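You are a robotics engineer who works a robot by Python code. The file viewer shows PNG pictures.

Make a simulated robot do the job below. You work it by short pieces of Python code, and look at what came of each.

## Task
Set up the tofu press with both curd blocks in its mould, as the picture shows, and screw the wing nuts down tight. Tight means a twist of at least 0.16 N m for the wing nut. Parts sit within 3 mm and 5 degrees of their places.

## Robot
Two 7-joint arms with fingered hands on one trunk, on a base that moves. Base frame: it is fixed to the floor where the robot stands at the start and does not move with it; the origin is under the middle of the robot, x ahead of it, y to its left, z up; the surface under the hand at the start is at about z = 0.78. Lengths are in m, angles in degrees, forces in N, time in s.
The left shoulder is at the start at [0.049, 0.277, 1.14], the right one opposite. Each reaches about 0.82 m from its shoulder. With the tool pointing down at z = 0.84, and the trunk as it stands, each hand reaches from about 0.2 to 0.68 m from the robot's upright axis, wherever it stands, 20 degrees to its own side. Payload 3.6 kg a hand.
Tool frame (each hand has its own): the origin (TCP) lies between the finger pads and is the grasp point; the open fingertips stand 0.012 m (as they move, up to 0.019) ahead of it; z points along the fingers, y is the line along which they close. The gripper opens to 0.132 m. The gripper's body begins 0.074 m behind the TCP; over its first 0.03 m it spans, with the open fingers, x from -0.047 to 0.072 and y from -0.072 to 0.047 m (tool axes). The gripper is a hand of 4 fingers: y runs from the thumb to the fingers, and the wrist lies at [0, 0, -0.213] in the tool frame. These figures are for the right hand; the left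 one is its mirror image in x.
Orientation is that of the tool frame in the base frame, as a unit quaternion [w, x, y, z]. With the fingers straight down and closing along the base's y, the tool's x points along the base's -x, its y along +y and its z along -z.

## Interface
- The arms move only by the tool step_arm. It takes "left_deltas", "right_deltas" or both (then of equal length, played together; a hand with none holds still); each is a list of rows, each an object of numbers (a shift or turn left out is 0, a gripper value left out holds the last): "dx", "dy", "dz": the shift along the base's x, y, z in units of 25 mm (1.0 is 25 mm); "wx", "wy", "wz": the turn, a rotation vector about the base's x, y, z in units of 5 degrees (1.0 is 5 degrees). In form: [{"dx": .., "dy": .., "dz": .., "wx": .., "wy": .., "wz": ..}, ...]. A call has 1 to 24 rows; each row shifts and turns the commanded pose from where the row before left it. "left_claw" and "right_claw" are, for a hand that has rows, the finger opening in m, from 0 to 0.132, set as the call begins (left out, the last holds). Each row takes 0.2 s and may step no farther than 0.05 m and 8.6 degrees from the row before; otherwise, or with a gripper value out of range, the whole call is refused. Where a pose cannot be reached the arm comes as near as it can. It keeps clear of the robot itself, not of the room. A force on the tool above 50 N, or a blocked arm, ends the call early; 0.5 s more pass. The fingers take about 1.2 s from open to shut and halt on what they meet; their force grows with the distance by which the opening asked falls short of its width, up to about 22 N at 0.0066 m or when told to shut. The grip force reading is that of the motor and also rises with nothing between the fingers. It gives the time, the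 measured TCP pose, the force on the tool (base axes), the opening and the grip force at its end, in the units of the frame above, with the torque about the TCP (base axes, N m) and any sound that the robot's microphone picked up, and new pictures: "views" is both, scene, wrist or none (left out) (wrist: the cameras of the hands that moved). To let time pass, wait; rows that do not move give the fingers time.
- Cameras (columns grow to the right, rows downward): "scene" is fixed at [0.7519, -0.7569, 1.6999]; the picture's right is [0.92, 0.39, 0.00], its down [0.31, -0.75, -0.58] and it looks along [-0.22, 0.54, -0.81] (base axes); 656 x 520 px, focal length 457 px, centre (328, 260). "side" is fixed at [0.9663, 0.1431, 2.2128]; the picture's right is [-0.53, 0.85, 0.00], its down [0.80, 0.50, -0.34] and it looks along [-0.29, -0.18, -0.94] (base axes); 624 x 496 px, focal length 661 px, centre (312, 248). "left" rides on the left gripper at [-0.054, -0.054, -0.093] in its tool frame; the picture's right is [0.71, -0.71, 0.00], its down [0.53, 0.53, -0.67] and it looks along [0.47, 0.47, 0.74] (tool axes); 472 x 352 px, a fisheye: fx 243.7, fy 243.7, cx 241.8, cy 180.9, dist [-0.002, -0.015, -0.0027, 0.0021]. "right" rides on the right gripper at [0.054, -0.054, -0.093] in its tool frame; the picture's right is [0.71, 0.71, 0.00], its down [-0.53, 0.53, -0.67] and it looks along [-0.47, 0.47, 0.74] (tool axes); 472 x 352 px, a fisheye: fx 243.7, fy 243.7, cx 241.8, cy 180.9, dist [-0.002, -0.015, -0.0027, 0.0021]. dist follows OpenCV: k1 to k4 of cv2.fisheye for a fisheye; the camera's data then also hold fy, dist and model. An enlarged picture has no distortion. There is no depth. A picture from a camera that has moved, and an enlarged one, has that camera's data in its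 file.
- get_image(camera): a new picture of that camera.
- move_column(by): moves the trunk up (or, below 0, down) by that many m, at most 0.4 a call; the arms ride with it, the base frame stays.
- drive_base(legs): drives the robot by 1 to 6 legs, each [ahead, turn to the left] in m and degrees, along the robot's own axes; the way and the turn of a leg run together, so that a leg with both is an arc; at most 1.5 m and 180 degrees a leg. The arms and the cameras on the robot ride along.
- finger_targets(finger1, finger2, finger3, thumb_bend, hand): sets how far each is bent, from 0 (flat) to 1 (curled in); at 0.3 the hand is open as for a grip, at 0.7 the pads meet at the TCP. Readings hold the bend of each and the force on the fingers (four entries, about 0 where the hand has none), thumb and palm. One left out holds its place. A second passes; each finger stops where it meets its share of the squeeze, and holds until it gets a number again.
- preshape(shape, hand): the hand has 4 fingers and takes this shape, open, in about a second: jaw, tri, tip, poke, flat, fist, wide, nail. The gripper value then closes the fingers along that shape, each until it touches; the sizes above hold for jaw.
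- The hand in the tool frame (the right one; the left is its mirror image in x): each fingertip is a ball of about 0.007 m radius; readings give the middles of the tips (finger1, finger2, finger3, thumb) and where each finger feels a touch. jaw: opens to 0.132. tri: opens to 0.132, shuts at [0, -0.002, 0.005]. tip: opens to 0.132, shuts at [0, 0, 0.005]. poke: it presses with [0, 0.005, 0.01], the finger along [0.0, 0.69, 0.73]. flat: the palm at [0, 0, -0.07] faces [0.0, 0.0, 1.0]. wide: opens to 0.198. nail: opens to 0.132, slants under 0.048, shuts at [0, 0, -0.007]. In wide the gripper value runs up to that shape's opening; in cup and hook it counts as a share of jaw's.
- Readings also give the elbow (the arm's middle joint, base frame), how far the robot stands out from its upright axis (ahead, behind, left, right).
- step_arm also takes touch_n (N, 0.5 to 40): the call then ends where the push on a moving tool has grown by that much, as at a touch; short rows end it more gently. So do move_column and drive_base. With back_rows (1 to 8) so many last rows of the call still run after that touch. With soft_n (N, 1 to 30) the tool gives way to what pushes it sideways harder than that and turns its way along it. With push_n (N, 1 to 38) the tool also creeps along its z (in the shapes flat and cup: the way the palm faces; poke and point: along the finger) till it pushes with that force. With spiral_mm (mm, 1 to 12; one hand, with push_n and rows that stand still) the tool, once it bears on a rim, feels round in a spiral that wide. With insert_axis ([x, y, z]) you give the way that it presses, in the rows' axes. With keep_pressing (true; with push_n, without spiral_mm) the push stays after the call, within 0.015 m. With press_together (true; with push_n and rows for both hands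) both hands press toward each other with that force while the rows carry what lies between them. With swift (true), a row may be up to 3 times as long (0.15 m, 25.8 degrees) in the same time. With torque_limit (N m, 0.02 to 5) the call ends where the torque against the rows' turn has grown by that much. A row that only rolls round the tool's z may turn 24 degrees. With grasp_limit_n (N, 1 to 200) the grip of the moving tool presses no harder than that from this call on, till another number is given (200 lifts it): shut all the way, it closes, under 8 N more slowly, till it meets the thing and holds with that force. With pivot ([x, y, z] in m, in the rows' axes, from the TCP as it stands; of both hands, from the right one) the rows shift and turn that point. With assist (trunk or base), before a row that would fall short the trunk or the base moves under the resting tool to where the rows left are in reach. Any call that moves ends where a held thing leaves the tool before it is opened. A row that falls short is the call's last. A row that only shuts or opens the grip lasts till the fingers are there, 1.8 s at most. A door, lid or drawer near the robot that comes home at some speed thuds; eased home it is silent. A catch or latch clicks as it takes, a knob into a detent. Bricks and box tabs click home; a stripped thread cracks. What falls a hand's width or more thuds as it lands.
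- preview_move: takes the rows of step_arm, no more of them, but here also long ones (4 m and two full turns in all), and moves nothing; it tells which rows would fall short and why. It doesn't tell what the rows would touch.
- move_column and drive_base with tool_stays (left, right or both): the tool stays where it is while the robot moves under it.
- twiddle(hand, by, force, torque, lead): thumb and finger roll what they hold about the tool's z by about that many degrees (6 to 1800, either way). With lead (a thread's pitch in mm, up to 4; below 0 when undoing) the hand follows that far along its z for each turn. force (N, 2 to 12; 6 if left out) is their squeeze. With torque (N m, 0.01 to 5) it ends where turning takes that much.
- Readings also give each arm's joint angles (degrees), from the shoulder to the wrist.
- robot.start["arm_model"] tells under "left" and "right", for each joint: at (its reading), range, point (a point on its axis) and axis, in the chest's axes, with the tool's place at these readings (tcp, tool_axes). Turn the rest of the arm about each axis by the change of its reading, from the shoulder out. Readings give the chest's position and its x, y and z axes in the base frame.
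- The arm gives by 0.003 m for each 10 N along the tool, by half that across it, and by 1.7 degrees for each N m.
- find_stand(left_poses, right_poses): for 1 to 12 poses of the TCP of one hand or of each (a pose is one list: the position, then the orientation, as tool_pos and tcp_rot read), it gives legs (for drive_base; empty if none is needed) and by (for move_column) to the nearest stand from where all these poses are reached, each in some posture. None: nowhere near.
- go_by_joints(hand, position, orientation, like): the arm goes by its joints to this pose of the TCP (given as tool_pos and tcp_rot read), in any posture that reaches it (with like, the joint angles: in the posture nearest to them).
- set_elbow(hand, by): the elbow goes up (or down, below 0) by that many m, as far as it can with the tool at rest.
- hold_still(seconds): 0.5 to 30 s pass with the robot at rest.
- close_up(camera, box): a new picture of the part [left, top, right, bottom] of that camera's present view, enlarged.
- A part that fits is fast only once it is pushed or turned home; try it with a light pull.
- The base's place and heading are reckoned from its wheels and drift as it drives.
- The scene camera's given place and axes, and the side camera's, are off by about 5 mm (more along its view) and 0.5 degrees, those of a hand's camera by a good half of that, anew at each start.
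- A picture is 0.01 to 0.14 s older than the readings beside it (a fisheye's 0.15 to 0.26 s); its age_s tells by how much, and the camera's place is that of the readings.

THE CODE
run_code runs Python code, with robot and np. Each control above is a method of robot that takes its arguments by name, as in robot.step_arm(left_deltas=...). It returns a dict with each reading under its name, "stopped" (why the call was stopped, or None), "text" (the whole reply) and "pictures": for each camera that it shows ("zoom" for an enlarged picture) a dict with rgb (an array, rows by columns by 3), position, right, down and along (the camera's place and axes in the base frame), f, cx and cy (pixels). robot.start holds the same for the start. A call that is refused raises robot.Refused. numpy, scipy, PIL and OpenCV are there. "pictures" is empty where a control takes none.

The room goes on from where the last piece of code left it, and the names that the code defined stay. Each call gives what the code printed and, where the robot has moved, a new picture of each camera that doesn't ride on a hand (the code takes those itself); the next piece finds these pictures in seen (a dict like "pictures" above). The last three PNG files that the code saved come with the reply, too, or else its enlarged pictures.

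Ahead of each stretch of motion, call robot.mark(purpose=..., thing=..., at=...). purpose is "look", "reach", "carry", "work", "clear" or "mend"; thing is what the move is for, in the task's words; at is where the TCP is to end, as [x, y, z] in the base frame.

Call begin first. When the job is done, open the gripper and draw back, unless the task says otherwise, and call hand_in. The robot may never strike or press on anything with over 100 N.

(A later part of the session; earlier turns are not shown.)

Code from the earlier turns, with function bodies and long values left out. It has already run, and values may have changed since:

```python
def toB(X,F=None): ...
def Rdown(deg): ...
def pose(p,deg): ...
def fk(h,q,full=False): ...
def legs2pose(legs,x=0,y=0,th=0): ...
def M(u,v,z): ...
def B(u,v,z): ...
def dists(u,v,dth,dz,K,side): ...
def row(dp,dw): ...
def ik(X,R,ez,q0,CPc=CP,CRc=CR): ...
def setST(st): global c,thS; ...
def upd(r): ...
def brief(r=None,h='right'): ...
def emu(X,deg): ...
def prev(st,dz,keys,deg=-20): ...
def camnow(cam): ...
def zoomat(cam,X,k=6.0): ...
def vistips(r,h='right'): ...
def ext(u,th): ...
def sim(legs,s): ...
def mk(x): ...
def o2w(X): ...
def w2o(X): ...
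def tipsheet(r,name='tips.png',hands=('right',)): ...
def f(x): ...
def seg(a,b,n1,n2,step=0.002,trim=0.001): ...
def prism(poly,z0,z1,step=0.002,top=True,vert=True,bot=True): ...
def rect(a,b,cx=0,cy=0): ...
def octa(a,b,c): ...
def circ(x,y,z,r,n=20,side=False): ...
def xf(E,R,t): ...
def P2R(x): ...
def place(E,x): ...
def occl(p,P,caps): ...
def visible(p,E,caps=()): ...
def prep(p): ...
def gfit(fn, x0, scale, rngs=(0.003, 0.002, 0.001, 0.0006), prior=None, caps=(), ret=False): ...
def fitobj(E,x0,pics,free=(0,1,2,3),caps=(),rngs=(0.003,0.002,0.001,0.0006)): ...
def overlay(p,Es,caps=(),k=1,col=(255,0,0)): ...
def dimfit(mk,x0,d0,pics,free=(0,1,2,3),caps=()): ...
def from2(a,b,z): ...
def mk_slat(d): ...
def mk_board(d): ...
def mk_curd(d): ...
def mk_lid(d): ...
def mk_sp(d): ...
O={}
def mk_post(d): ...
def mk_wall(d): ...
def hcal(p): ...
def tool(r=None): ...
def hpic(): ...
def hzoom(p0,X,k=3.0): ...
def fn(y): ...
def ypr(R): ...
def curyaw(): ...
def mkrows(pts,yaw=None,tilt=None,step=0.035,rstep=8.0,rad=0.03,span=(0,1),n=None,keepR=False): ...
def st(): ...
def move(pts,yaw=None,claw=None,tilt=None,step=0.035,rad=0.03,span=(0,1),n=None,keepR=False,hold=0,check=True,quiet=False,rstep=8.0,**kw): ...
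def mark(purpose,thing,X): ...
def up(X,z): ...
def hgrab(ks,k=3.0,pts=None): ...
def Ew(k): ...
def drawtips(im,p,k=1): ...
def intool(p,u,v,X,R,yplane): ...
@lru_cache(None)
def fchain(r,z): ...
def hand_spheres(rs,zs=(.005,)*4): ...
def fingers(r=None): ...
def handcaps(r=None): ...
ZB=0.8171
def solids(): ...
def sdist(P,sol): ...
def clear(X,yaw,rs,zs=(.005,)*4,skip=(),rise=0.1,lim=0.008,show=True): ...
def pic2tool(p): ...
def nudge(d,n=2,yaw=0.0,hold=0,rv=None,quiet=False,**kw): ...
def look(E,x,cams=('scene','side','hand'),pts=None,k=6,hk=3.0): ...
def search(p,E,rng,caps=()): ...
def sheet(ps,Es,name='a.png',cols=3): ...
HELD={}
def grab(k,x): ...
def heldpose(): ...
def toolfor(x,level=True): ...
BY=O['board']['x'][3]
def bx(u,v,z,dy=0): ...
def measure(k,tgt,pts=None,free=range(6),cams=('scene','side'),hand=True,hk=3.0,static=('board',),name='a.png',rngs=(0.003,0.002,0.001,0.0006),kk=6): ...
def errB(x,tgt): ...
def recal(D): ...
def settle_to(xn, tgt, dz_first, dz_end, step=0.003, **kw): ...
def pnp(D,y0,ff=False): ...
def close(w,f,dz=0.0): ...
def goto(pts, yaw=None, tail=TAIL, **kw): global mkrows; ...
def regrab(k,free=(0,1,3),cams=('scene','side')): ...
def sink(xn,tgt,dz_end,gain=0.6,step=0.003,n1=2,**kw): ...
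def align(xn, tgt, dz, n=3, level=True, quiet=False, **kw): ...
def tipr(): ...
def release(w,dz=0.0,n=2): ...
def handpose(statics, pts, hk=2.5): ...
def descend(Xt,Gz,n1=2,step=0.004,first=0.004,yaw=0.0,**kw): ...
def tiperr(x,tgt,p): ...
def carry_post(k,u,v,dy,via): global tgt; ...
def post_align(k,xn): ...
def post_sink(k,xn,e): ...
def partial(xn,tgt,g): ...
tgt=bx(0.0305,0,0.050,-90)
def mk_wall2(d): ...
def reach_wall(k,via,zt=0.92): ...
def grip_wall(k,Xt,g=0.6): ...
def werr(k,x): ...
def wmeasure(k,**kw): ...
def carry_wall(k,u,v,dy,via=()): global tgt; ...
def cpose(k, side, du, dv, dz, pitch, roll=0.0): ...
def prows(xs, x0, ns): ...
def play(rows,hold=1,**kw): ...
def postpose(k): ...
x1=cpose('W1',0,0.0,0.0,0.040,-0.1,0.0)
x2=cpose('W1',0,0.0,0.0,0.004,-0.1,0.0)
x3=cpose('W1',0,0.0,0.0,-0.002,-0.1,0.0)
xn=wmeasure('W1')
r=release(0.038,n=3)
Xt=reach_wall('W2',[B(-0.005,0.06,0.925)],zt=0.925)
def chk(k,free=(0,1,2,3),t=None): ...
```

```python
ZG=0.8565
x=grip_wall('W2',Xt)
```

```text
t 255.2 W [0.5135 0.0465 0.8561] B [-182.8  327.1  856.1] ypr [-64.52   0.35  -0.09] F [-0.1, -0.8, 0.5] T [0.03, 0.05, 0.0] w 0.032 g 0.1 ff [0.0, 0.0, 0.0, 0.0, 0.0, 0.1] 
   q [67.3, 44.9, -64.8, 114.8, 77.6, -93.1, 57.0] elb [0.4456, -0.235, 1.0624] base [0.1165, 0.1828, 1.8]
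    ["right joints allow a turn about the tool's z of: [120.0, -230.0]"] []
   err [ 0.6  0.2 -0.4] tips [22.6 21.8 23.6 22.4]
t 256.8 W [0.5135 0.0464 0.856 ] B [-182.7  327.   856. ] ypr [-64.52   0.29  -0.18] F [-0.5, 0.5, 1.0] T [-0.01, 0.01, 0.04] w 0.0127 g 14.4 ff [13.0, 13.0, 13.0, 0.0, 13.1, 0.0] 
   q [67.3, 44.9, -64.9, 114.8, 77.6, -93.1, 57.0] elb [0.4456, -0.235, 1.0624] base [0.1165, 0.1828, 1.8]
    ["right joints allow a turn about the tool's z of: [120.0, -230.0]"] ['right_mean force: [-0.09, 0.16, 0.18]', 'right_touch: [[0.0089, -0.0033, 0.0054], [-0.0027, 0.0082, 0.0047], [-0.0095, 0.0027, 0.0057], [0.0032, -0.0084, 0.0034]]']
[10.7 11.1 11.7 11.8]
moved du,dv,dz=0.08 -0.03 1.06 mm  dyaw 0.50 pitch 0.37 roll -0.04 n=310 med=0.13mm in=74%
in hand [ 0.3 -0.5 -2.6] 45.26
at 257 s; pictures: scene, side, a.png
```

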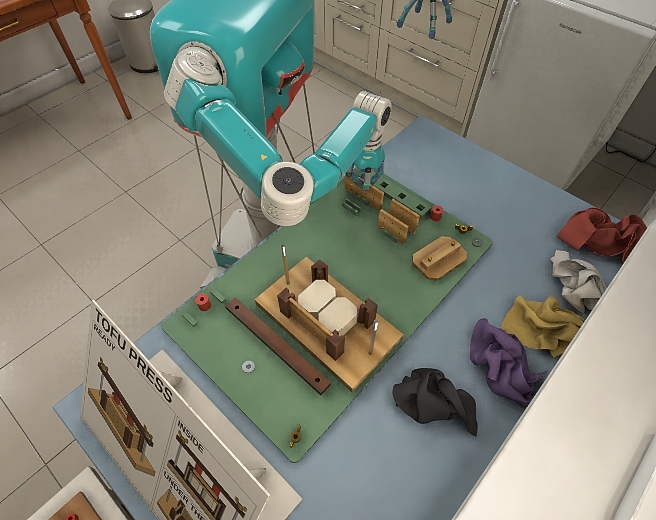

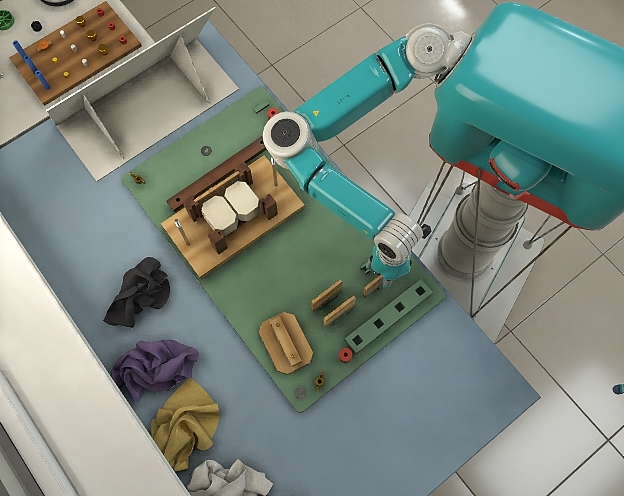

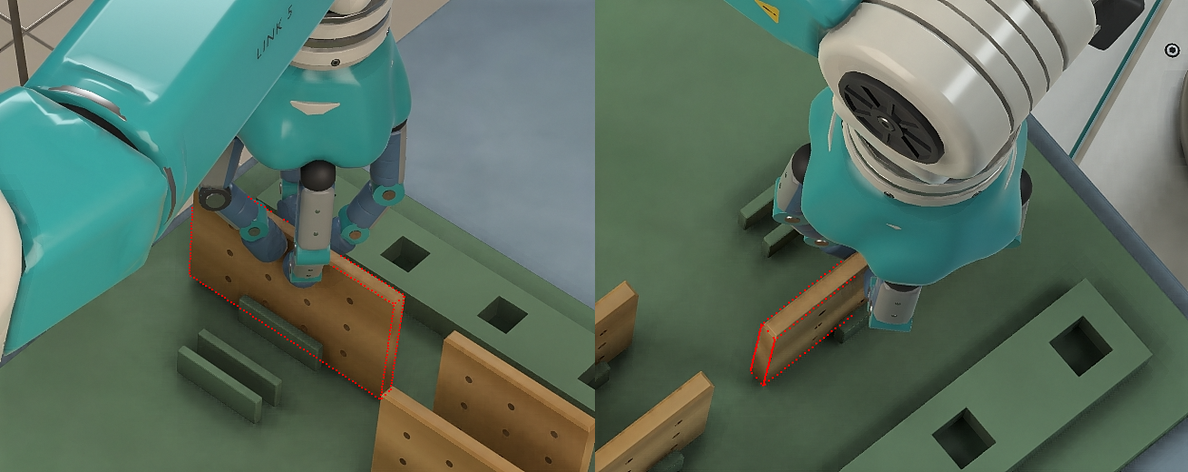

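```python
def carry_wall(k,u,v,dy,via=(),side=1,zt=0.985):
    global tgt
    HELD['R']=Rdown(curyaw()).T@P2R([0,0,0,HELD['dy']+curyaw(),0,0]); HELD['t'][:2]*=0.5
    tgt=bx(u,v,0.068,dy); xh=cpose(k,side,-0.0018*side,0,0.075,4.0*side); Xh,yh,T=toolfor(xh,True); print('yaw',yh)
    mark('carry','long wall' if k in ('W1','W2') else 'short wall',toolfor(tgt,False)[0])
    X0=tool()[0]
    goto([up(X0,X0[2]+0.03),up(X0,0.955)]+[up(p,zt) for p in via]+[up(Xh,zt),Xh],yaw=yh,tilt=T,span=(0.25,0.85),step=0.035,rad=0.03,tail=[0.006,0.004,0.003,0.002])
    return wmeasure(k,rngs=(0.004,0.003,0.002,0.001,0.0006))
def werr(k,x):
    L=O[k]['d'][0]/2; R0=P2R(tgt); out=[]
    for s in (-1,1):
        c=np.array([s*L,0,-0.068]); out.append(R0.T@(x[:3]+P2R(x)@c-(tgt[:3]+R0@c)))
    print('bottom corners (along,across,z)',np.round(out[0]*1000,2),np.round(out[1]*1000,2)); return out
xn=carry_wall('W2',0,0.049,0)
postpose('P1'); postpose('P2')
```

```text
yaw -66.17473712464312
t 261.1 W [ 0.5882 -0.2799  0.9623] B [  3.5  48.9 962.3] ypr [-66.14   2.67  -2.83] F [0.1, 0.0, -1.1] T [-0.03, -0.04, -0.01] w 0.0128 g 14.3 ff [13.9, 14.1, 14.1, 0.0, 13.9, 0.1] 
   q [60.2, 81.6, -48.3, 89.4, 95.3, -98.5, -0.1] elb [0.324, -0.3713, 1.1493] base [0.1165, 0.1828, 1.8]
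    ["right joints allow a turn about the tool's z of: [170.0, -170.0]"] ['right_touch: [[0.0079, -0.0029, 0.0045], [-0.0032, 0.0077, 0.0052], [-0.0086, 0.0028, 0.0053], [0.0029, -0.0093, 0.0041]]']
   err [ 0.3 -0.2  0.7]
pred-tgt du,dv,dz=3.37 -0.16 79.77 mm  dyaw 0.10 pitch 3.89 roll -0.10
fixed-tgt du,dv,dz=2.70 0.40 79.34 mm  dyaw 0.11 pitch 4.49 roll -0.65 n=369 med=0.13mm in=76%
bottom corners (along,across,z) [-2.43 -0.5  84.29] [-2.81 -0.27 74.82]
P1 [-69.15  49.4  887.03] [-90.22  -0.26   0.11] n=313 med=0.07mm in=89%
P2 [ 68.97  49.32 887.13] [-179.28    0.17    0.13] n=422 med=0.05mm in=97%
at 261 s; pictures: scene, side, a.png
```

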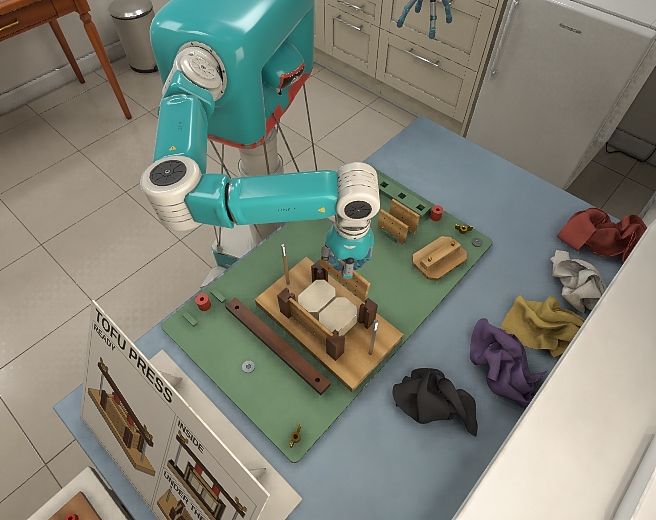

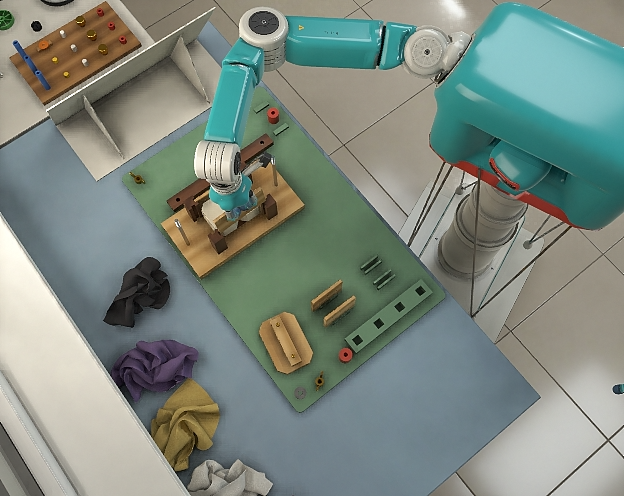

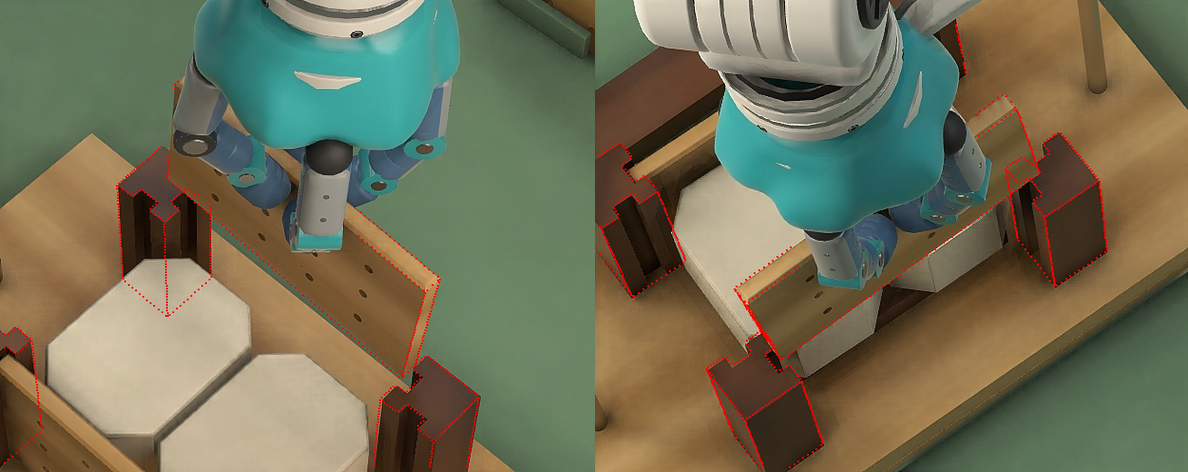

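```python
mark('work','long wall',toolfor(tgt,False)[0])
def lowc(k,x,side):
    L=O[k]['d'][0]/2; R0=P2R(tgt); c=np.array([side*L,0,-0.068]); return R0.T@(x[:3]+P2R(x)@c-(tgt[:3]+R0@c))
x1=cpose('W2',1,-0.0022,0.0003,0.0712,xn[4],xn[5]); x1[3]=xn[3]
r=play(prows([x1],xn,[3]))
xn=wmeasure('W2'); c=lowc('W2',xn,1)
if abs(c[1]-0.0003)<0.00045:
    x1=cpose('W2',1,c[0],0.0003,0.065,xn[4],xn[5]); x2=cpose('W2',1,0.0010,0.0003,0.0635,4.0,xn[5]*0.5)
    r=play(prows([x1,x2],xn,[3,3]),touch_n=2.0)
    xn=wmeasure('W2'); postpose('P1'); postpose('P2')
```

```text
t 262.4 W [ 0.5904 -0.2777  0.9587] B [  4.7  51.7 958.7] ypr [-66.14   2.67  -2.83] F [0.6, -0.3, 0.0] T [-0.03, -0.01, 0.03] w 0.0127 g 14.6 ff [13.9, 14.0, 14.2, 0.1, 13.9, 0.0] 
   q [60.0, 81.2, -48.5, 89.2, 95.0, -98.2, -0.1] elb [0.3243, -0.372, 1.1418] base [0.1165, 0.1828, 1.8]
    ["right joints allow a turn about the tool's z of: [170.0, -170.0]"] ['right_touch: [[0.0076, -0.0035, 0.0052], [-0.003, 0.0084, 0.0055], [-0.0088, 0.0039, 0.0064], [0.0033, -0.0093, 0.0045]]']
pred-tgt du,dv,dz=3.97 3.24 75.74 mm  dyaw 0.11 pitch 4.49 roll -0.65
fixed-tgt du,dv,dz=3.84 1.61 75.51 mm  dyaw 0.04 pitch 4.56 roll -0.80 n=335 med=0.12mm in=79%
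bottom corners (along,across,z) [-1.37  0.61 80.54] [-1.76  0.7  70.93]
t 264.3 W [ 0.5903 -0.2806  0.9499] B [  5.7  49.  949.9] ypr [-66.7    2.81  -2.4 ] F [-0.3, 0.4, -0.8] T [0.03, -0.02, 0.0] w 0.0129 g 14.3 ff [14.3, 14.2, 14.2, 0.1, 14.4, 0.0] 
   q [58.9, 81.2, -48.5, 89.0, 94.6, -96.8, -0.2] elb [0.324, -0.3694, 1.1417] base [0.1165, 0.1828, 1.8]
    ["right joints allow a turn about the tool's z of: [170.0, -170.0]"] ['right_touch: [[0.0083, -0.0027, 0.0053], [-0.0027, 0.0069, 0.0053], [-0.0094, 0.003, 0.0062], [0.0027, -0.009, 0.0036]]']
pred-tgt du,dv,dz=4.77 -1.14 66.70 mm  dyaw -0.51 pitch 4.36 roll -0.39
fixed-tgt du,dv,dz=5.82 -0.75 68.06 mm  dyaw -0.13 pitch 4.16 roll 0.28 n=358 med=0.08mm in=81%
bottom corners (along,across,z) [ 1.04 -0.27 72.62] [ 0.72 -0.54 63.85]
P1 [-69.16  49.4  887.04] [-90.26  -0.26   0.12] n=299 med=0.07mm in=91%
P2 [ 69.76  49.07 887.32] [-179.25   -0.47   -0.07] n=408 med=0.05mm in=96%
at 264 s; pictures: scene, side, a.png
```

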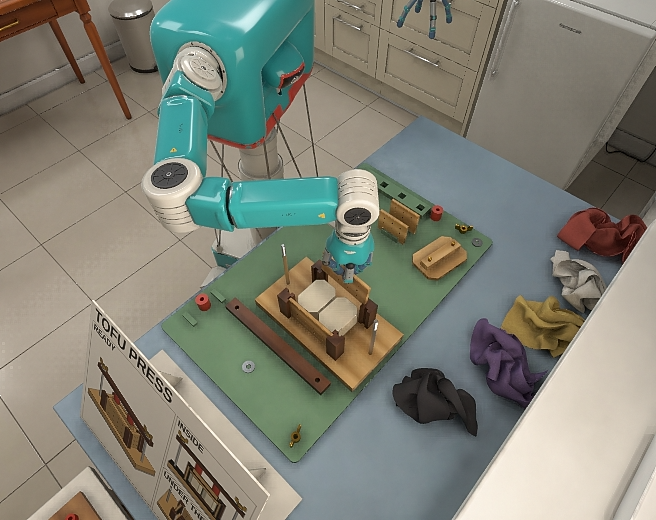

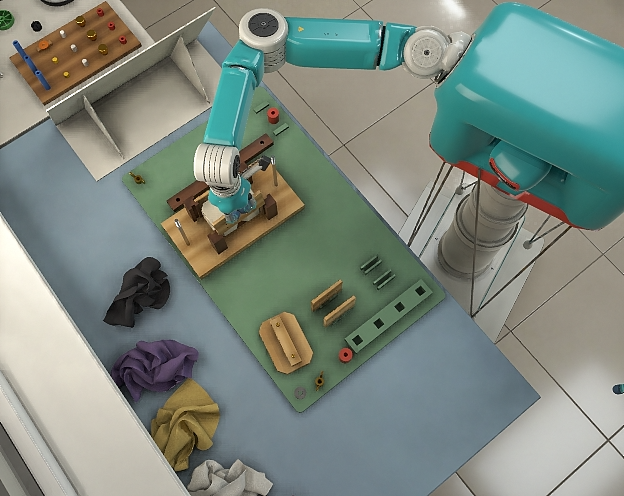

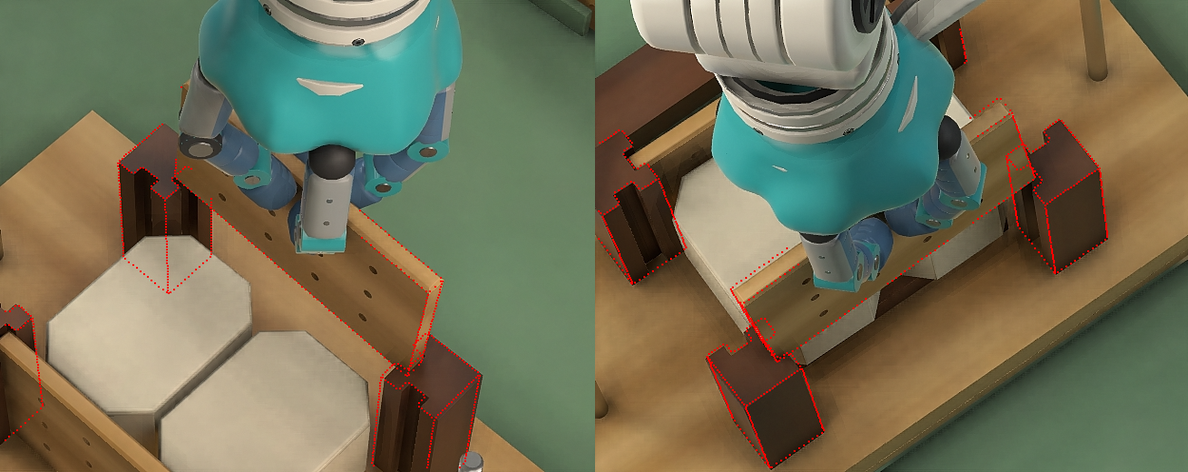

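```python
def shiftpose(x,d):
    y=np.array(x,float); y[:3]+=P2R(tgt)@np.array(d,float); return y
c=lowc('W2',xn,-1)
r=play(prows([shiftpose(xn,[0.0,0.0005,0.0708-c[2]])],xn,[2]))
xn=wmeasure('W2'); c=lowc('W2',xn,-1)
if abs(c[1]-0.0004)<0.00047 and c[0]>0.0001:
    x1=shiftpose(xn,[0,0,0.066-c[2]]); x2=cpose('W2',0,0.0,0.0003,0.052,0.0,0.0)
    r=play(prows([x1,x2],xn,[2,5]),touch_n=2.5)
    xn=wmeasure('W2'); postpose('P1'); postpose('P2')
```

```text
t 265.4 W [ 0.5903 -0.2808  0.9486] B [  5.8  48.8 948.6] ypr [-66.7    2.65  -2.43] F [-0.6, -0.5, -0.1] T [-0.01, 0.03, 0.01] w 0.013 g 14.2 ff [14.0, 14.9, 14.7, 0.0, 14.3, 0.0] 
   q [58.8, 81.0, -48.5, 89.0, 94.5, -96.6, -0.1] elb [0.324, -0.3694, 1.1417] base [0.1165, 0.1828, 1.8]
    ["right joints allow a turn about the tool's z of: [170.0, -170.0]"] ['right_touch: [[0.0074, -0.0031, 0.0049], [-0.0027, 0.0079, 0.0048], [-0.0089, 0.0028, 0.0063], [0.0035, -0.0088, 0.0042]]']
pred-tgt du,dv,dz=5.89 -0.93 66.76 mm  dyaw -0.13 pitch 4.08 roll 0.15
fixed-tgt du,dv,dz=5.78 -0.18 66.10 mm  dyaw -0.15 pitch 4.27 roll 0.13 n=331 med=0.07mm in=83%
bottom corners (along,across,z) [ 0.88  0.15 70.79] [ 0.55 -0.17 61.79]
t 267.5 W [ 0.5851 -0.2783  0.9338] B [  0.   49.3 933.8] ypr [-66.07  -0.51   0.47] F [1.2, 0.8, -0.4] T [-0.03, 0.01, 0.01] w 0.013 g 14.3 ff [14.4, 15.1, 14.7, 0.0, 14.7, 0.0] 
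   q [55.1, 83.7, -48.0, 95.5, 91.9, -90.7, 2.5] elb [0.3104, -0.3773, 1.1412] base [0.1165, 0.1828, 1.8]
    ["right joints allow a turn about the tool's z of: [170.0, -170.0]"] ['right_touch: [[0.0075, -0.0023, 0.0049], [-0.0035, 0.0077, 0.0044], [-0.0088, 0.0031, 0.0052], [0.0028, -0.0096, 0.0038]]']
pred-tgt du,dv,dz=-0.16 0.30 51.30 mm  dyaw 0.41 pitch -0.02 roll -0.10
fixed-tgt du,dv,dz=0.19 -0.11 51.38 mm  dyaw 0.31 pitch -0.32 roll -0.23 n=341 med=0.11mm in=81%
bottom corners (along,across,z) [ 0.57 -0.71 51.04] [ 0.57 -0.06 51.72]
P1 [-69.12  48.69 887.17] [-90.94   0.18   0.15] n=262 med=0.07mm in=93%
P2 [ 69.36  49.21 887.21] [-179.06   -0.12    0.13] n=411 med=0.06mm in=95%
at 267 s; pictures: scene, side, a.png
```

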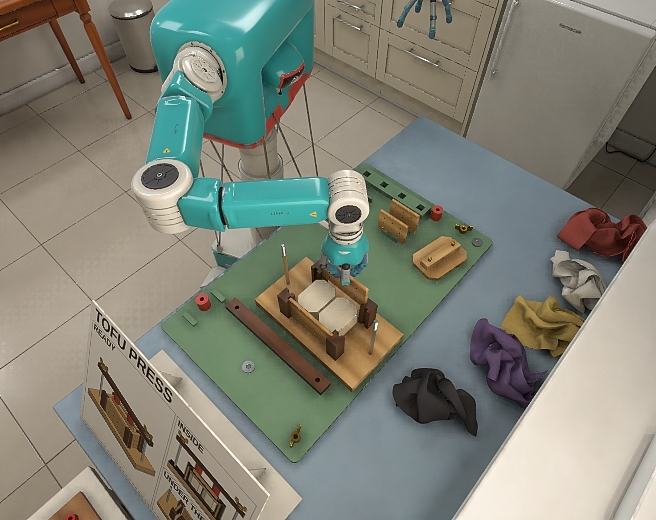

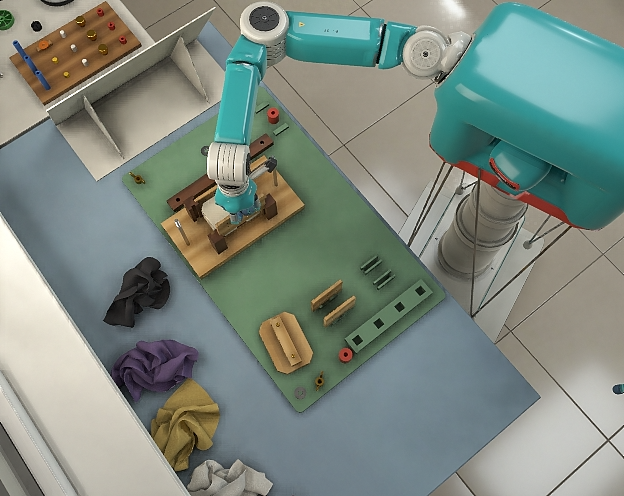

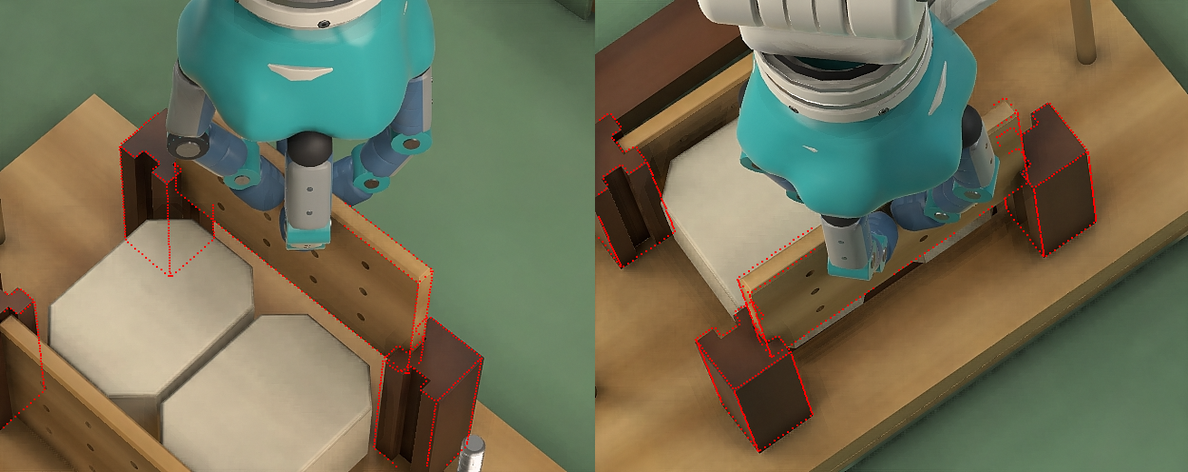

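```python
def seat_wall(k,xn,dv=0.0):
    x1=cpose(k,0,0.0,dv,0.040,0,0); x2=cpose(k,0,0.0,dv,0.004,0,0); x3=cpose(k,0,0.0,dv,-0.001,0,0)
    r=play(prows([x1,x2,x3],xn,[2,8,3]),touch_n=5); x=heldpose(); print(errB(x,tgt)); return r,x
r,x=seat_wall('W2',xn,0.0002)
assert x[2]-tgt[2]<0.0025
mark('clear','long wall',tool()[0]+[0,0,0.04])
r=release(0.038,dz=0.001,n=3); O['W2']['x']=tgt.copy()
assert max(r['right_finger forces'])<1.0
print(toB(O['W3']['x'][:3]),toB(O['W4']['x'][:3]))
print(clear(up(O['W3']['x'][:3],ZG),-64.75,0.038,skip=('W3',)))
```

```text
t 270.8 W [ 0.5849 -0.277   0.882 ] B [ -0.6  50.4 882. ] ypr [-66.48   0.03   0.67] F [-0.9, 0.2, 2.5] T [0.0, 0.04, 0.02] w 0.0139 g 13.4 ff [14.2, 16.1, 15.8, 0.0, 15.1, 0.0] 
   q [51.5, 81.7, -51.6, 94.8, 89.3, -84.1, 2.9] elb [0.3094, -0.3757, 1.1229] base [0.1165, 0.1828, 1.8]
    ["right joints allow a turn about the tool's z of: [170.0, -170.0]"] ['right_touch: [[0.0081, -0.0036, 0.0054], [-0.0018, 0.0079, 0.0062], [-0.0087, 0.0033, 0.0068], [0.0025, -0.0088, 0.0046]]']
du,dv,dz=-0.46 1.01 -0.43 mm  dyaw -0.11 pitch -0.09 roll 0.29
released: w 0.0392 tips [26.  25.5 25.3 25.7] ff [0.0, 0.0, 0.0, 0.0, 0.0, 0.0] None F [0.4, 0.6, 0.8]
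[-0.0525  0.2846  0.8575] [-0.0534  0.3296  0.8575]
{'W4': (3.8, 'f1.2')}
{'W4': (3.8, 'f1.2')}
at 272 s; pictures: scene, side
```

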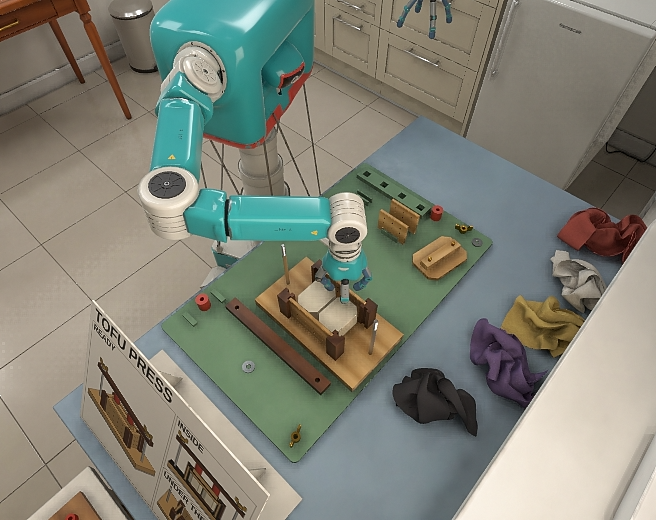

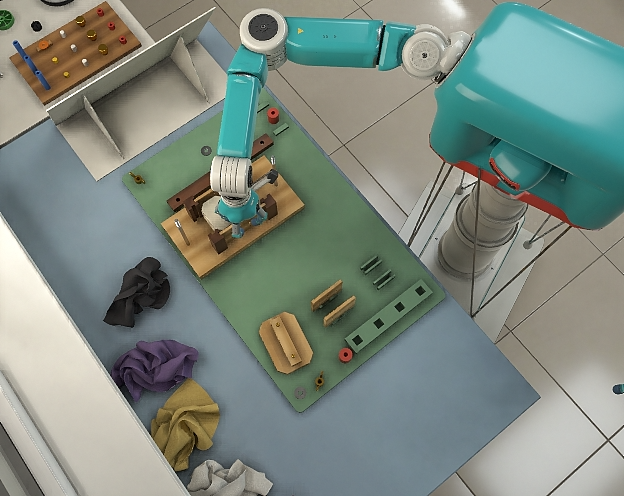

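```python
def reach_wall(k,via,zt=0.925,claw=None):
    X0=tool()[0]; G=O[k]['x'][:3]; nm='long wall' if k in ('W1','W2') else 'short wall'
    mark('reach',nm,up(G,ZG))
    goto([up(X0,zt)]+via+[up(G,zt-0.01),up(G,0.876)],yaw=-64.75,span=(0.25,0.9),step=0.035,rad=0.025,claw=claw); print(tipr())
    x=O[k]['x']; st_=[q for q in ('W1','W2','W3','W4') if abs(toB(O[q]['x'][:3])[1])>0.2]
    Xt,ps,Es=handpose(st_,[x[:3]+P2R(x)@[s,0,-0.02] for s in (-0.03,0.03)],hk=2)
    print('true err',np.round((toB(Xt)-toB(G))*1000,1)); sheet(ps,[Es]); return Xt
Xt=reach_wall('W3',[],claw=0.032)
chk('W2'); chk('curdL'); chk('curdR'); print(O['W3']['d'])
for k in ('P1','P2','P3','P4'): O[k]['x']=postpose(k)
```

```text
t 275.5 W [ 0.6208 -0.0375  0.8757] B [-52.5 287.  875.7] ypr [-64.83  -0.1    0.06] F [0.4, 0.4, -0.1] T [-0.01, -0.02, 0.04] w 0.0326 g 0.1 ff [0.0, 0.0, 0.1, 0.0, 0.1, 0.1] 
   q [67.0, 50.7, -58.6, 94.5, 79.8, -93.4, 31.2] elb [0.4299, -0.2636, 1.0758] base [0.1165, 0.1828, 1.8]
    ["right joints allow a turn about the tool's z of: [150.0, -200.0]"] []
   err [-0.   2.4 -0.3]
[23.  21.2 22.4 24. ]
hand-cam shift [ 0.31 -0.07 -1.92] [-0.2  -0.18  0.09] n=550 med=0.07mm in=87%
true err [ 0.3  2.4 16.3]
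W2 B [ 0.69 49.53 67.09] [-0.34  0.    0.  ] n=398 med=0.12mm in=70%
curdL B [30.57 -0.31 50.58] [-90.25   0.     0.  ] n=381 med=0.20mm in=70%
curdR B [-30.71   0.63  50.54] [90.42  0.    0.  ] n=371 med=0.24mm in=57%
[0.0808 0.0078 0.0667]
P1 [-69.22  49.42 887.04] [-90.23  -0.17   0.14] n=359 med=0.09mm in=89%
P2 [ 68.94  49.39 887.15] [-180.2     0.15    0.1 ] n=422 med=0.05mm in=96%
P3 [-68.96 -48.88 887.12] [ 0.96 -0.09 -0.21] n=370 med=0.11mm in=91%
P4 [ 69.28 -48.78 887.08] [89.96  0.18 -0.17] n=423 med=0.07mm in=92%
at 276 s; pictures: scene, side, a.png
```

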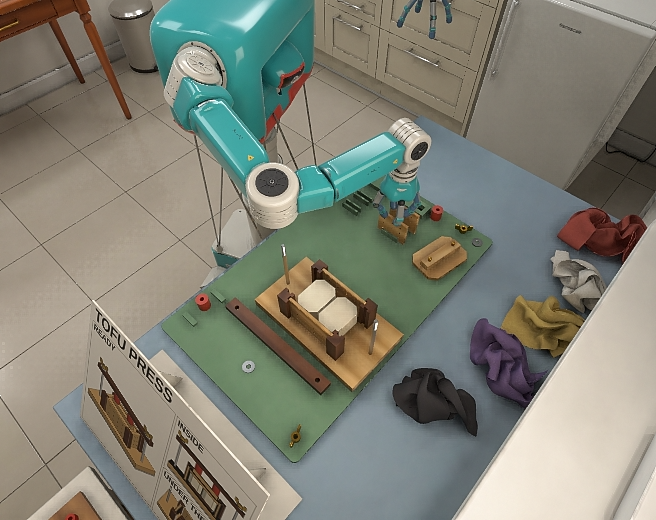

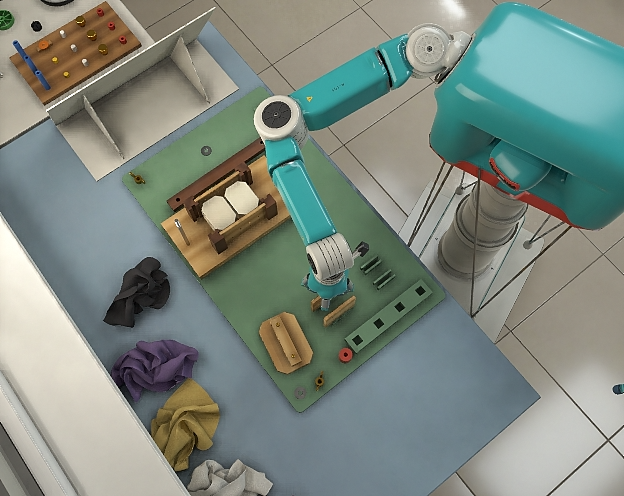

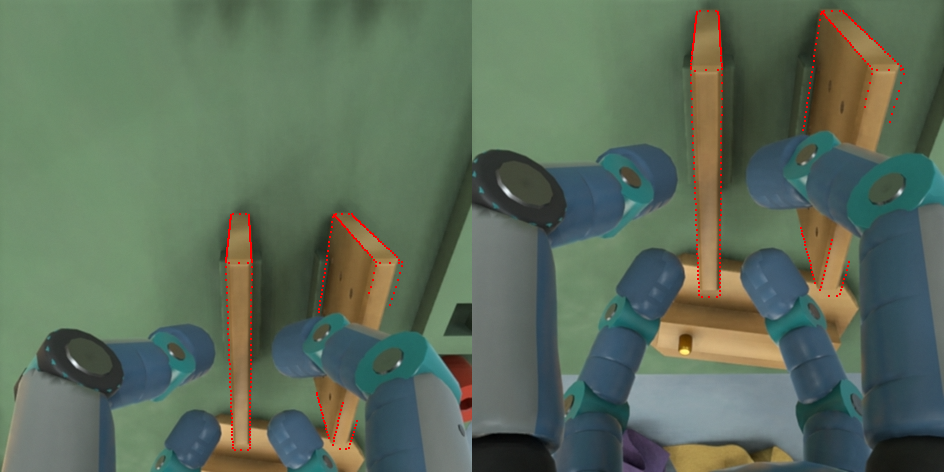

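```python
x=grip_wall('W3',Xt,g=0.7)
xn=carry_wall('W3',0.069,0,-90)
def groove(k,side):
    # across offset and groove-bottom offset (along) of the post at that end of the wall
    R0=P2R(tgt); best=None
    for q in ('P1','P2','P3','P4'):
        d=R0.T@(O[q]['x'][:3]-tgt[:3])
        if abs(d[1])<0.01 and d[0]*side>0: best=(q,d[1],abs(d[0])-0.00795-O[k]['d'][0]/2)
    return best
print(groove('W3',1),groove('W3',-1))
```

```text
t 276.9 W [ 0.6202 -0.0394  0.8568] B [-52.4 285.  856.8] ypr [-64.83  -0.04   0.16] F [-0.1, -0.6, 0.1] T [0.03, 0.03, 0.03] w 0.0326 g 0.0 ff [0.0, 0.1, 0.2, 0.0, 0.0, 0.1] 
   q [65.4, 50.1, -59.4, 93.9, 78.3, -91.8, 30.7] elb [0.4322, -0.261, 1.0685] base [0.1165, 0.1828, 1.8]
    ["right joints allow a turn about the tool's z of: [150.0, -200.0]"] []
   err [0.1 0.4 0.3] tips [23.  21.2 22.4 24. ]
t 278.5 W [ 0.6191 -0.0389  0.8569] B [-53.6 285.1 856.9] ypr [-64.83  -0.1    0.06] F [-0.1, 0.2, 0.1] T [-0.02, -0.04, 0.01] w 0.0122 g 14.0 ff [12.5, 13.5, 13.6, 0.1, 12.5, 0.1] 
   q [65.4, 50.1, -59.4, 94.1, 78.3, -91.8, 30.9] elb [0.4322, -0.261, 1.0685] base [0.1165, 0.1828, 1.8]
    ["right joints allow a turn about the tool's z of: [150.0, -200.0]"] ['right_mean force: [0.02, -0.11, 0.06]', 'right_touch: [[0.0076, -0.0028, 0.005], [-0.0033, 0.0075, 0.0051], [-0.0089, 0.0035, 0.006], [0.0034, -0.0085, 0.004]]']
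[10.2 10.4 10.6 11.1]
moved du,dv,dz=-0.03 0.55 0.79 mm  dyaw -0.15 pitch 0.02 roll -0.32 n=219 med=0.08mm in=84%
in hand [-0.7  0.9 -1.4] 44.99
yaw -155.90453507577698
t 284.7 W [ 0.6317 -0.3517  0.9624] B [ 69.7  -2.6 962.4] ypr [-155.92    2.85   -2.91] F [-0.5, 0.0, 0.0] T [-0.01, 0.0, 0.04] w 0.0123 g 13.9 ff [13.3, 14.5, 14.5, 0.0, 13.2, 0.0] 
   q [61.0, 78.8, -47.5, 69.1, 92.3, -95.4, 71.6] elb [0.3355, -0.3645, 1.1408] base [0.1165, 0.1828, 1.8]
    ["right joints allow a turn about the tool's z of: [100.0, -240.0]"] ['right_touch: [[0.0076, -0.0032, 0.0043], [-0.0036, 0.0091, 0.0055], [-0.0086, 0.0031, 0.0063], [0.0036, -0.0081, 0.0044]]']
   err [ 0.8 -0.3  1. ]
pred-tgt du,dv,dz=0.79 -3.30 78.65 mm  dyaw 0.06 pitch 4.07 roll -0.04
fixed-tgt du,dv,dz=1.01 -4.47 78.55 mm  dyaw 0.44 pitch 4.39 roll -0.50 n=192 med=0.07mm in=99%
bottom corners (along,across,z) [-0.62  0.07 81.84] [-0.86  0.69 75.65]
('P4', np.float64(0.0002752023860153999), np.float64(0.00043092079771354236)) ('P2', np.float64(-5.705057109039169e-05), np.float64(0.0010381361860072394))
at 285 s; pictures: scene, side, a.png
```

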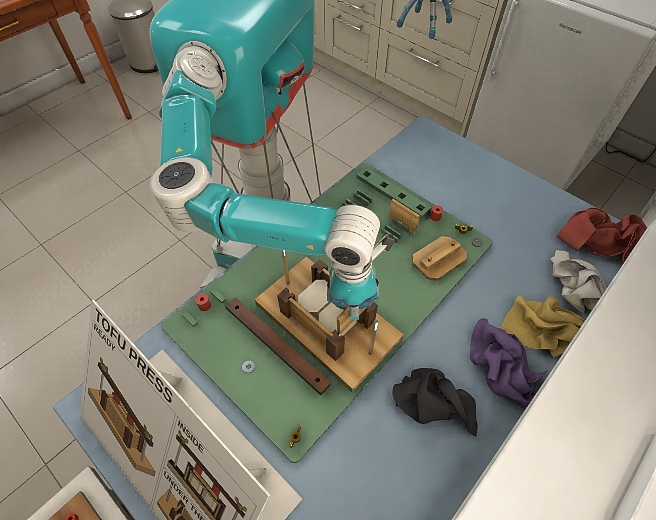

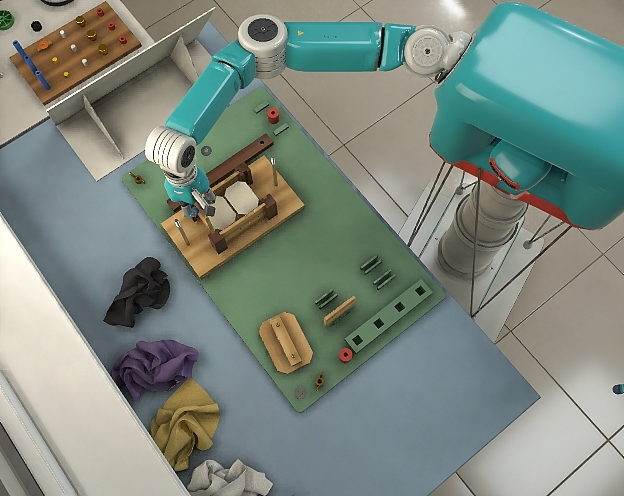

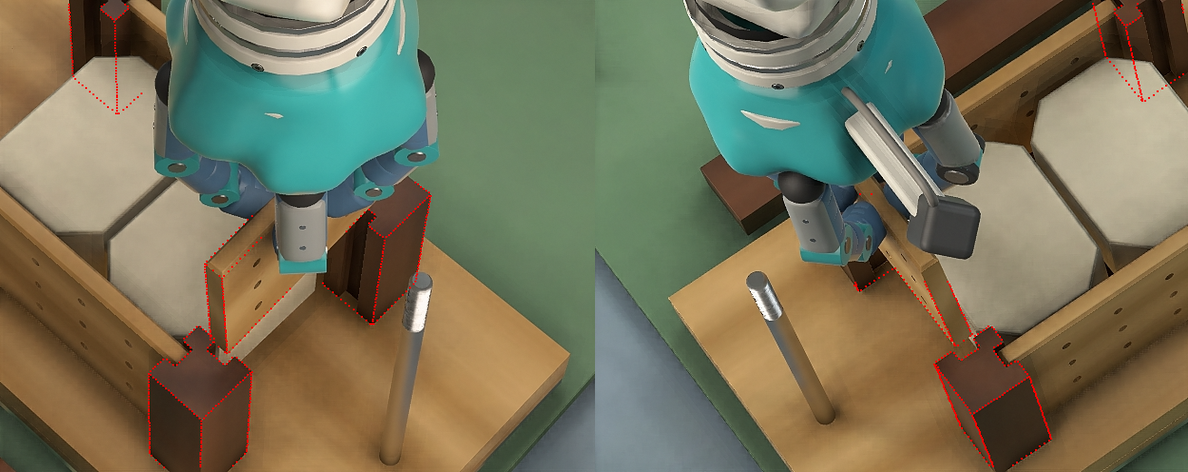

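```python
def insert_wall(k,xn,stage=0):
    _,a1,g1=groove(k,1); _,a0,g0=groove(k,-1); L=O[k]['d'][0]
    if stage<=0:
        for it in range(3):
            c=lowc(k,xn,1); e=a1-c[1]
            if it and abs(e)<0.00045 and c[0]<g1-0.0004: break
            r=play(prows([shiftpose(xn,[0.7*(g1-0.0016-c[0]),0.65*e,0.0712-c[2]])],xn,[3 if it==0 else 2])); xn=wmeasure(k)
        else:
            c=lowc(k,xn,1)
            if abs(a1-c[1])>0.0005: return xn,'low corner off'
        c=lowc(k,xn,1); h=lowc(k,xn,-1); dz=0.0713-h[2]
        x1=shiftpose(xn,[0,0.4*(a1-c[1]),0.068-c[2]]); x2=shiftpose(xn,[-g0+0.0013-h[0],0.4*(a1-c[1])+0.3*((a0-h[1])-(a1-c[1])),dz])
        r=play(prows([x1,x2],xn,[2,2]),touch_n=2.0); xn=wmeasure(k)
        if r.get('stopped') or lowc(k,xn,1)[2]>0.068: return xn,'low corner not in'
    for it in range(3):
        h=lowc(k,xn,-1); e=a0-h[1]
        if abs(e)<0.00045 and h[0]>-g0+0.0005: break
        r=play(prows([shiftpose(xn,[max(0,0.8*(-g0+0.0012-h[0])),0.65*e,0.0708-h[2]])],xn,[2])); xn=wmeasure(k)
    else: return xn,'high corner off'
    h=lowc(k,xn,-1); x1=shiftpose(xn,[0,0.3*(a0-h[1]),0.066-h[2]]); x2=cpose(k,0,(g1-g0)/2,(a0+a1)/2,0.052,0.0,0.0)
    r=play(prows([x1,x2],xn,[2,5]),touch_n=2.5); xn=wmeasure(k)
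    return xn,('stopped' if r.get('stopped') else 'in')
mark('work','short wall',toolfor(tgt,False)[0])
xn,res=insert_wall('W3',xn); print(res)
```

```text
t 286.0 W [ 0.6313 -0.3516  0.9579] B [ 69.3  -2.7 957.9] ypr [-155.92    2.85   -2.91] F [0.0, -0.1, 0.0] T [-0.02, -0.02, 0.02] w 0.0123 g 13.9 ff [13.3, 14.6, 14.6, 0.1, 13.3, 0.1] 
   q [60.3, 78.8, -47.5, 69.6, 92.3, -94.7, 71.9] elb [0.335, -0.366, 1.1396] base [0.1165, 0.1828, 1.8]
    ["right joints allow a turn about the tool's z of: [100.0, -240.0]"] ['right_touch: [[0.0079, -0.0029, 0.0049], [-0.0029, 0.0089, 0.0044], [-0.0086, 0.003, 0.0056], [0.0028, -0.0084, 0.0038]]']
pred-tgt du,dv,dz=0.60 -4.51 74.05 mm  dyaw 0.44 pitch 4.39 roll -0.50
fixed-tgt du,dv,dz=0.25 -3.87 73.41 mm  dyaw 0.43 pitch 4.38 roll -0.50 n=187 med=0.07mm in=98%
bottom corners (along,across,z) [-1.19 -0.69 76.69] [-1.43 -0.08 70.53]
t 287.5 W [ 0.6312 -0.3542  0.9524] B [ 70.2  -5.2 952.4] ypr [-155.92    2.85   -2.91] F [0.4, 0.5, -0.1] T [-0.02, 0.03, -0.03] w 0.0124 g 14.1 ff [13.6, 14.6, 14.7, 0.0, 13.6, 0.0] 
   q [59.8, 78.5, -47.6, 69.0, 92.1, -94.1, 71.4] elb [0.3329, -0.3654, 1.1336] base [0.1165, 0.1828, 1.8]
    ["right joints allow a turn about the tool's z of: [100.0, -240.0]"] ['right_touch: [[0.0079, -0.0033, 0.0045], [-0.0034, 0.0097, 0.0054], [-0.0091, 0.0033, 0.0055], [0.0031, -0.0079, 0.0035]]']
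pred-tgt du,dv,dz=1.08 -6.34 67.91 mm  dyaw 0.43 pitch 4.38 roll -0.50
fixed-tgt du,dv,dz=1.76 -5.38 67.58 mm  dyaw 0.45 pitch 4.45 roll -0.57 n=192 med=0.08mm in=92%
bottom corners (along,across,z) [ 0.24  0.73 70.92] [-0.01  1.36 64.66]
t 288.6 W [ 0.6307 -0.3537  0.9524] B [ 69.5  -4.9 952.4] ypr [-155.92    2.85   -2.91] F [0.3, 0.0, -0.1] T [0.02, -0.05, 0.03] w 0.0124 g 14.1 ff [13.5, 14.8, 14.7, 0.0, 13.7, 0.0] 
   q [59.7, 78.6, -47.5, 69.3, 92.2, -94.1, 71.6] elb [0.3369, -0.3658, 1.136] base [0.1165, 0.1828, 1.8]
    ["right joints allow a turn about the tool's z of: [100.0, -240.0]"] ['right_touch: [[0.0072, -0.0024, 0.0043], [-0.003, 0.0101, 0.0051], [-0.009, 0.0027, 0.0062], [0.003, -0.0073, 0.0039]]']
pred-tgt du,dv,dz=1.12 -5.09 67.58 mm  dyaw 0.45 pitch 4.45 roll -0.57
fixed-tgt du,dv,dz=1.09 -5.00 67.60 mm  dyaw 0.46 pitch 4.38 roll -0.56 n=192 med=0.07mm in=96%
bottom corners (along,across,z) [-0.06  0.07 70.88] [-0.3   0.71 64.71]
t 290.7 W [ 0.6306 -0.3488  0.9354] B [ 67.7  -0.3 935.4] ypr [-156.34    0.33    0.65] F [-0.3, -0.5, 0.4] T [0.0, -0.01, -0.01] w 0.0127 g 13.6 ff [13.5, 15.3, 15.0, 0.1, 14.0, 0.0] 
   q [59.3, 77.7, -49.2, 72.5, 88.2, -93.4, 75.6] elb [0.3405, -0.3634, 1.1303] base [0.1165, 0.1828, 1.8]
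    ["right joints allow a turn about the tool's z of: [90.0, -240.0]"] ['right_touch: [[0.008, -0.0031, 0.0043], [-0.0025, 0.0095, 0.0056], [-0.0092, 0.0034, 0.0058], [0.0022, -0.0078, 0.0036]]']
pred-tgt du,dv,dz=-0.76 -0.44 50.61 mm  dyaw -0.04 pitch 0.07 roll 0.15
fixed-tgt du,dv,dz=-0.86 -0.21 52.50 mm  dyaw -0.11 pitch 0.54 roll 0.17 n=138 med=0.07mm in=96%
bottom corners (along,across,z) [-0.43 -0.58 52.89] [-0.43 -0.74 52.13]
in
at 291 s; pictures: scene, side, a.png
```

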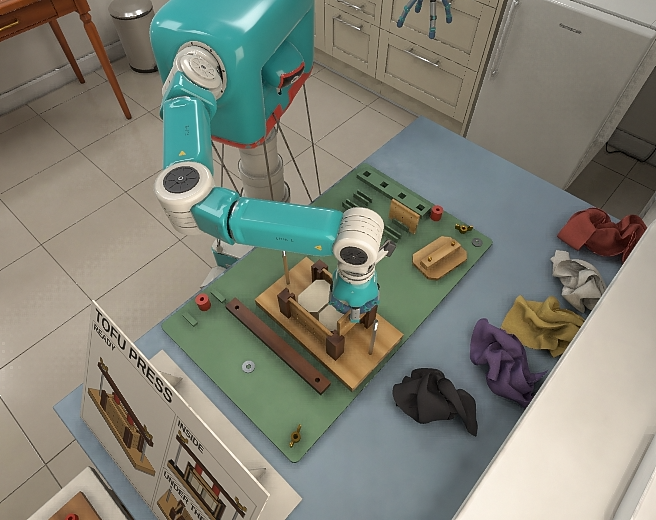

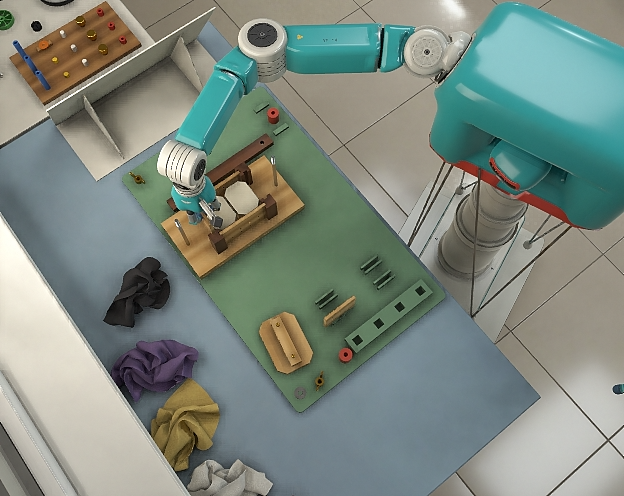

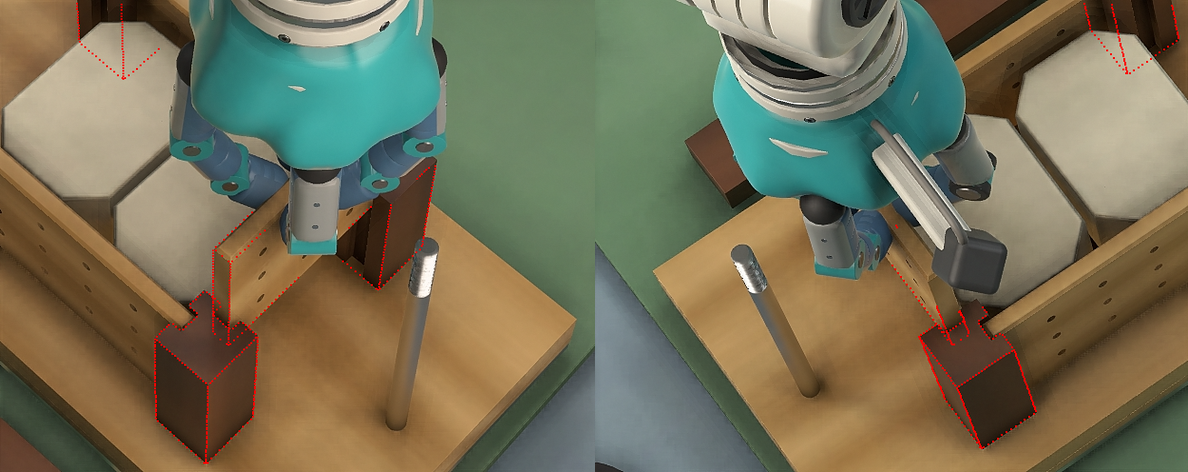

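```python
Xs=toolfor(tgt,False)[0]; print(Xs)
clear(Xs,curyaw(),[0.011]*4,skip=('W3',),lim=0.012); clear(Xs,curyaw(),0.032,skip=('W3',),lim=0.012)
r,x=seat_wall('W3',xn,0.0)
assert x[2]-tgt[2]<0.0025
mark('clear','short wall',tool()[0]+[0,0,0.04])
r=release(0.034,dz=0.001,n=3); O['W3']['x']=tgt.copy()
```

```text
[ 0.6314 -0.3488  0.8829]
{'rod': (6.0, 'palm'), 'curdL': (3.2, 'tip4'), 'P2': (7.9, 'f4.2'), 'P4': (6.7, 'f2.2')}
{'rod': (6.0, 'palm'), 'curdL': (3.1, 'tip3'), 'P2': (6.6, 'f1.2'), 'P4': (5.3, 'f2.2'), 'W1': (8.3, 'f3.2'), 'W2': (8.2, 'f4.2')}
t 294.1 W [ 0.6323 -0.3492  0.8835] B [ 69.4  -0.1 883.5] ypr [-156.23   -0.24    1.12] F [0.8, -0.4, 0.6] T [0.05, -0.04, -0.03] w 0.0134 g 13.2 ff [15.6, 15.9, 16.1, 0.1, 15.4, 0.0] 
   q [54.7, 75.0, -50.1, 71.6, 85.9, -88.0, 75.4] elb [0.3414, -0.3612, 1.1076] base [0.1165, 0.1828, 1.8]
    ["right joints allow a turn about the tool's z of: [90.0, -240.0]"] ['right_touch: [[0.009, -0.0031, 0.0063], [-0.003, 0.0094, 0.0064], [-0.0092, 0.0031, 0.0062], [0.0031, -0.0077, 0.0042]]']
du,dv,dz=0.87 0.05 0.60 mm  dyaw -0.01 pitch -0.19 roll 0.10
released: w 0.0358 tips [23.1 22.8 22.6 23.1] ff [0.0, 0.0, 0.0, 0.1, 0.0, 0.0] None F [-0.2, 0.3, 0.1]
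at 295 s; pictures: scene, side
```

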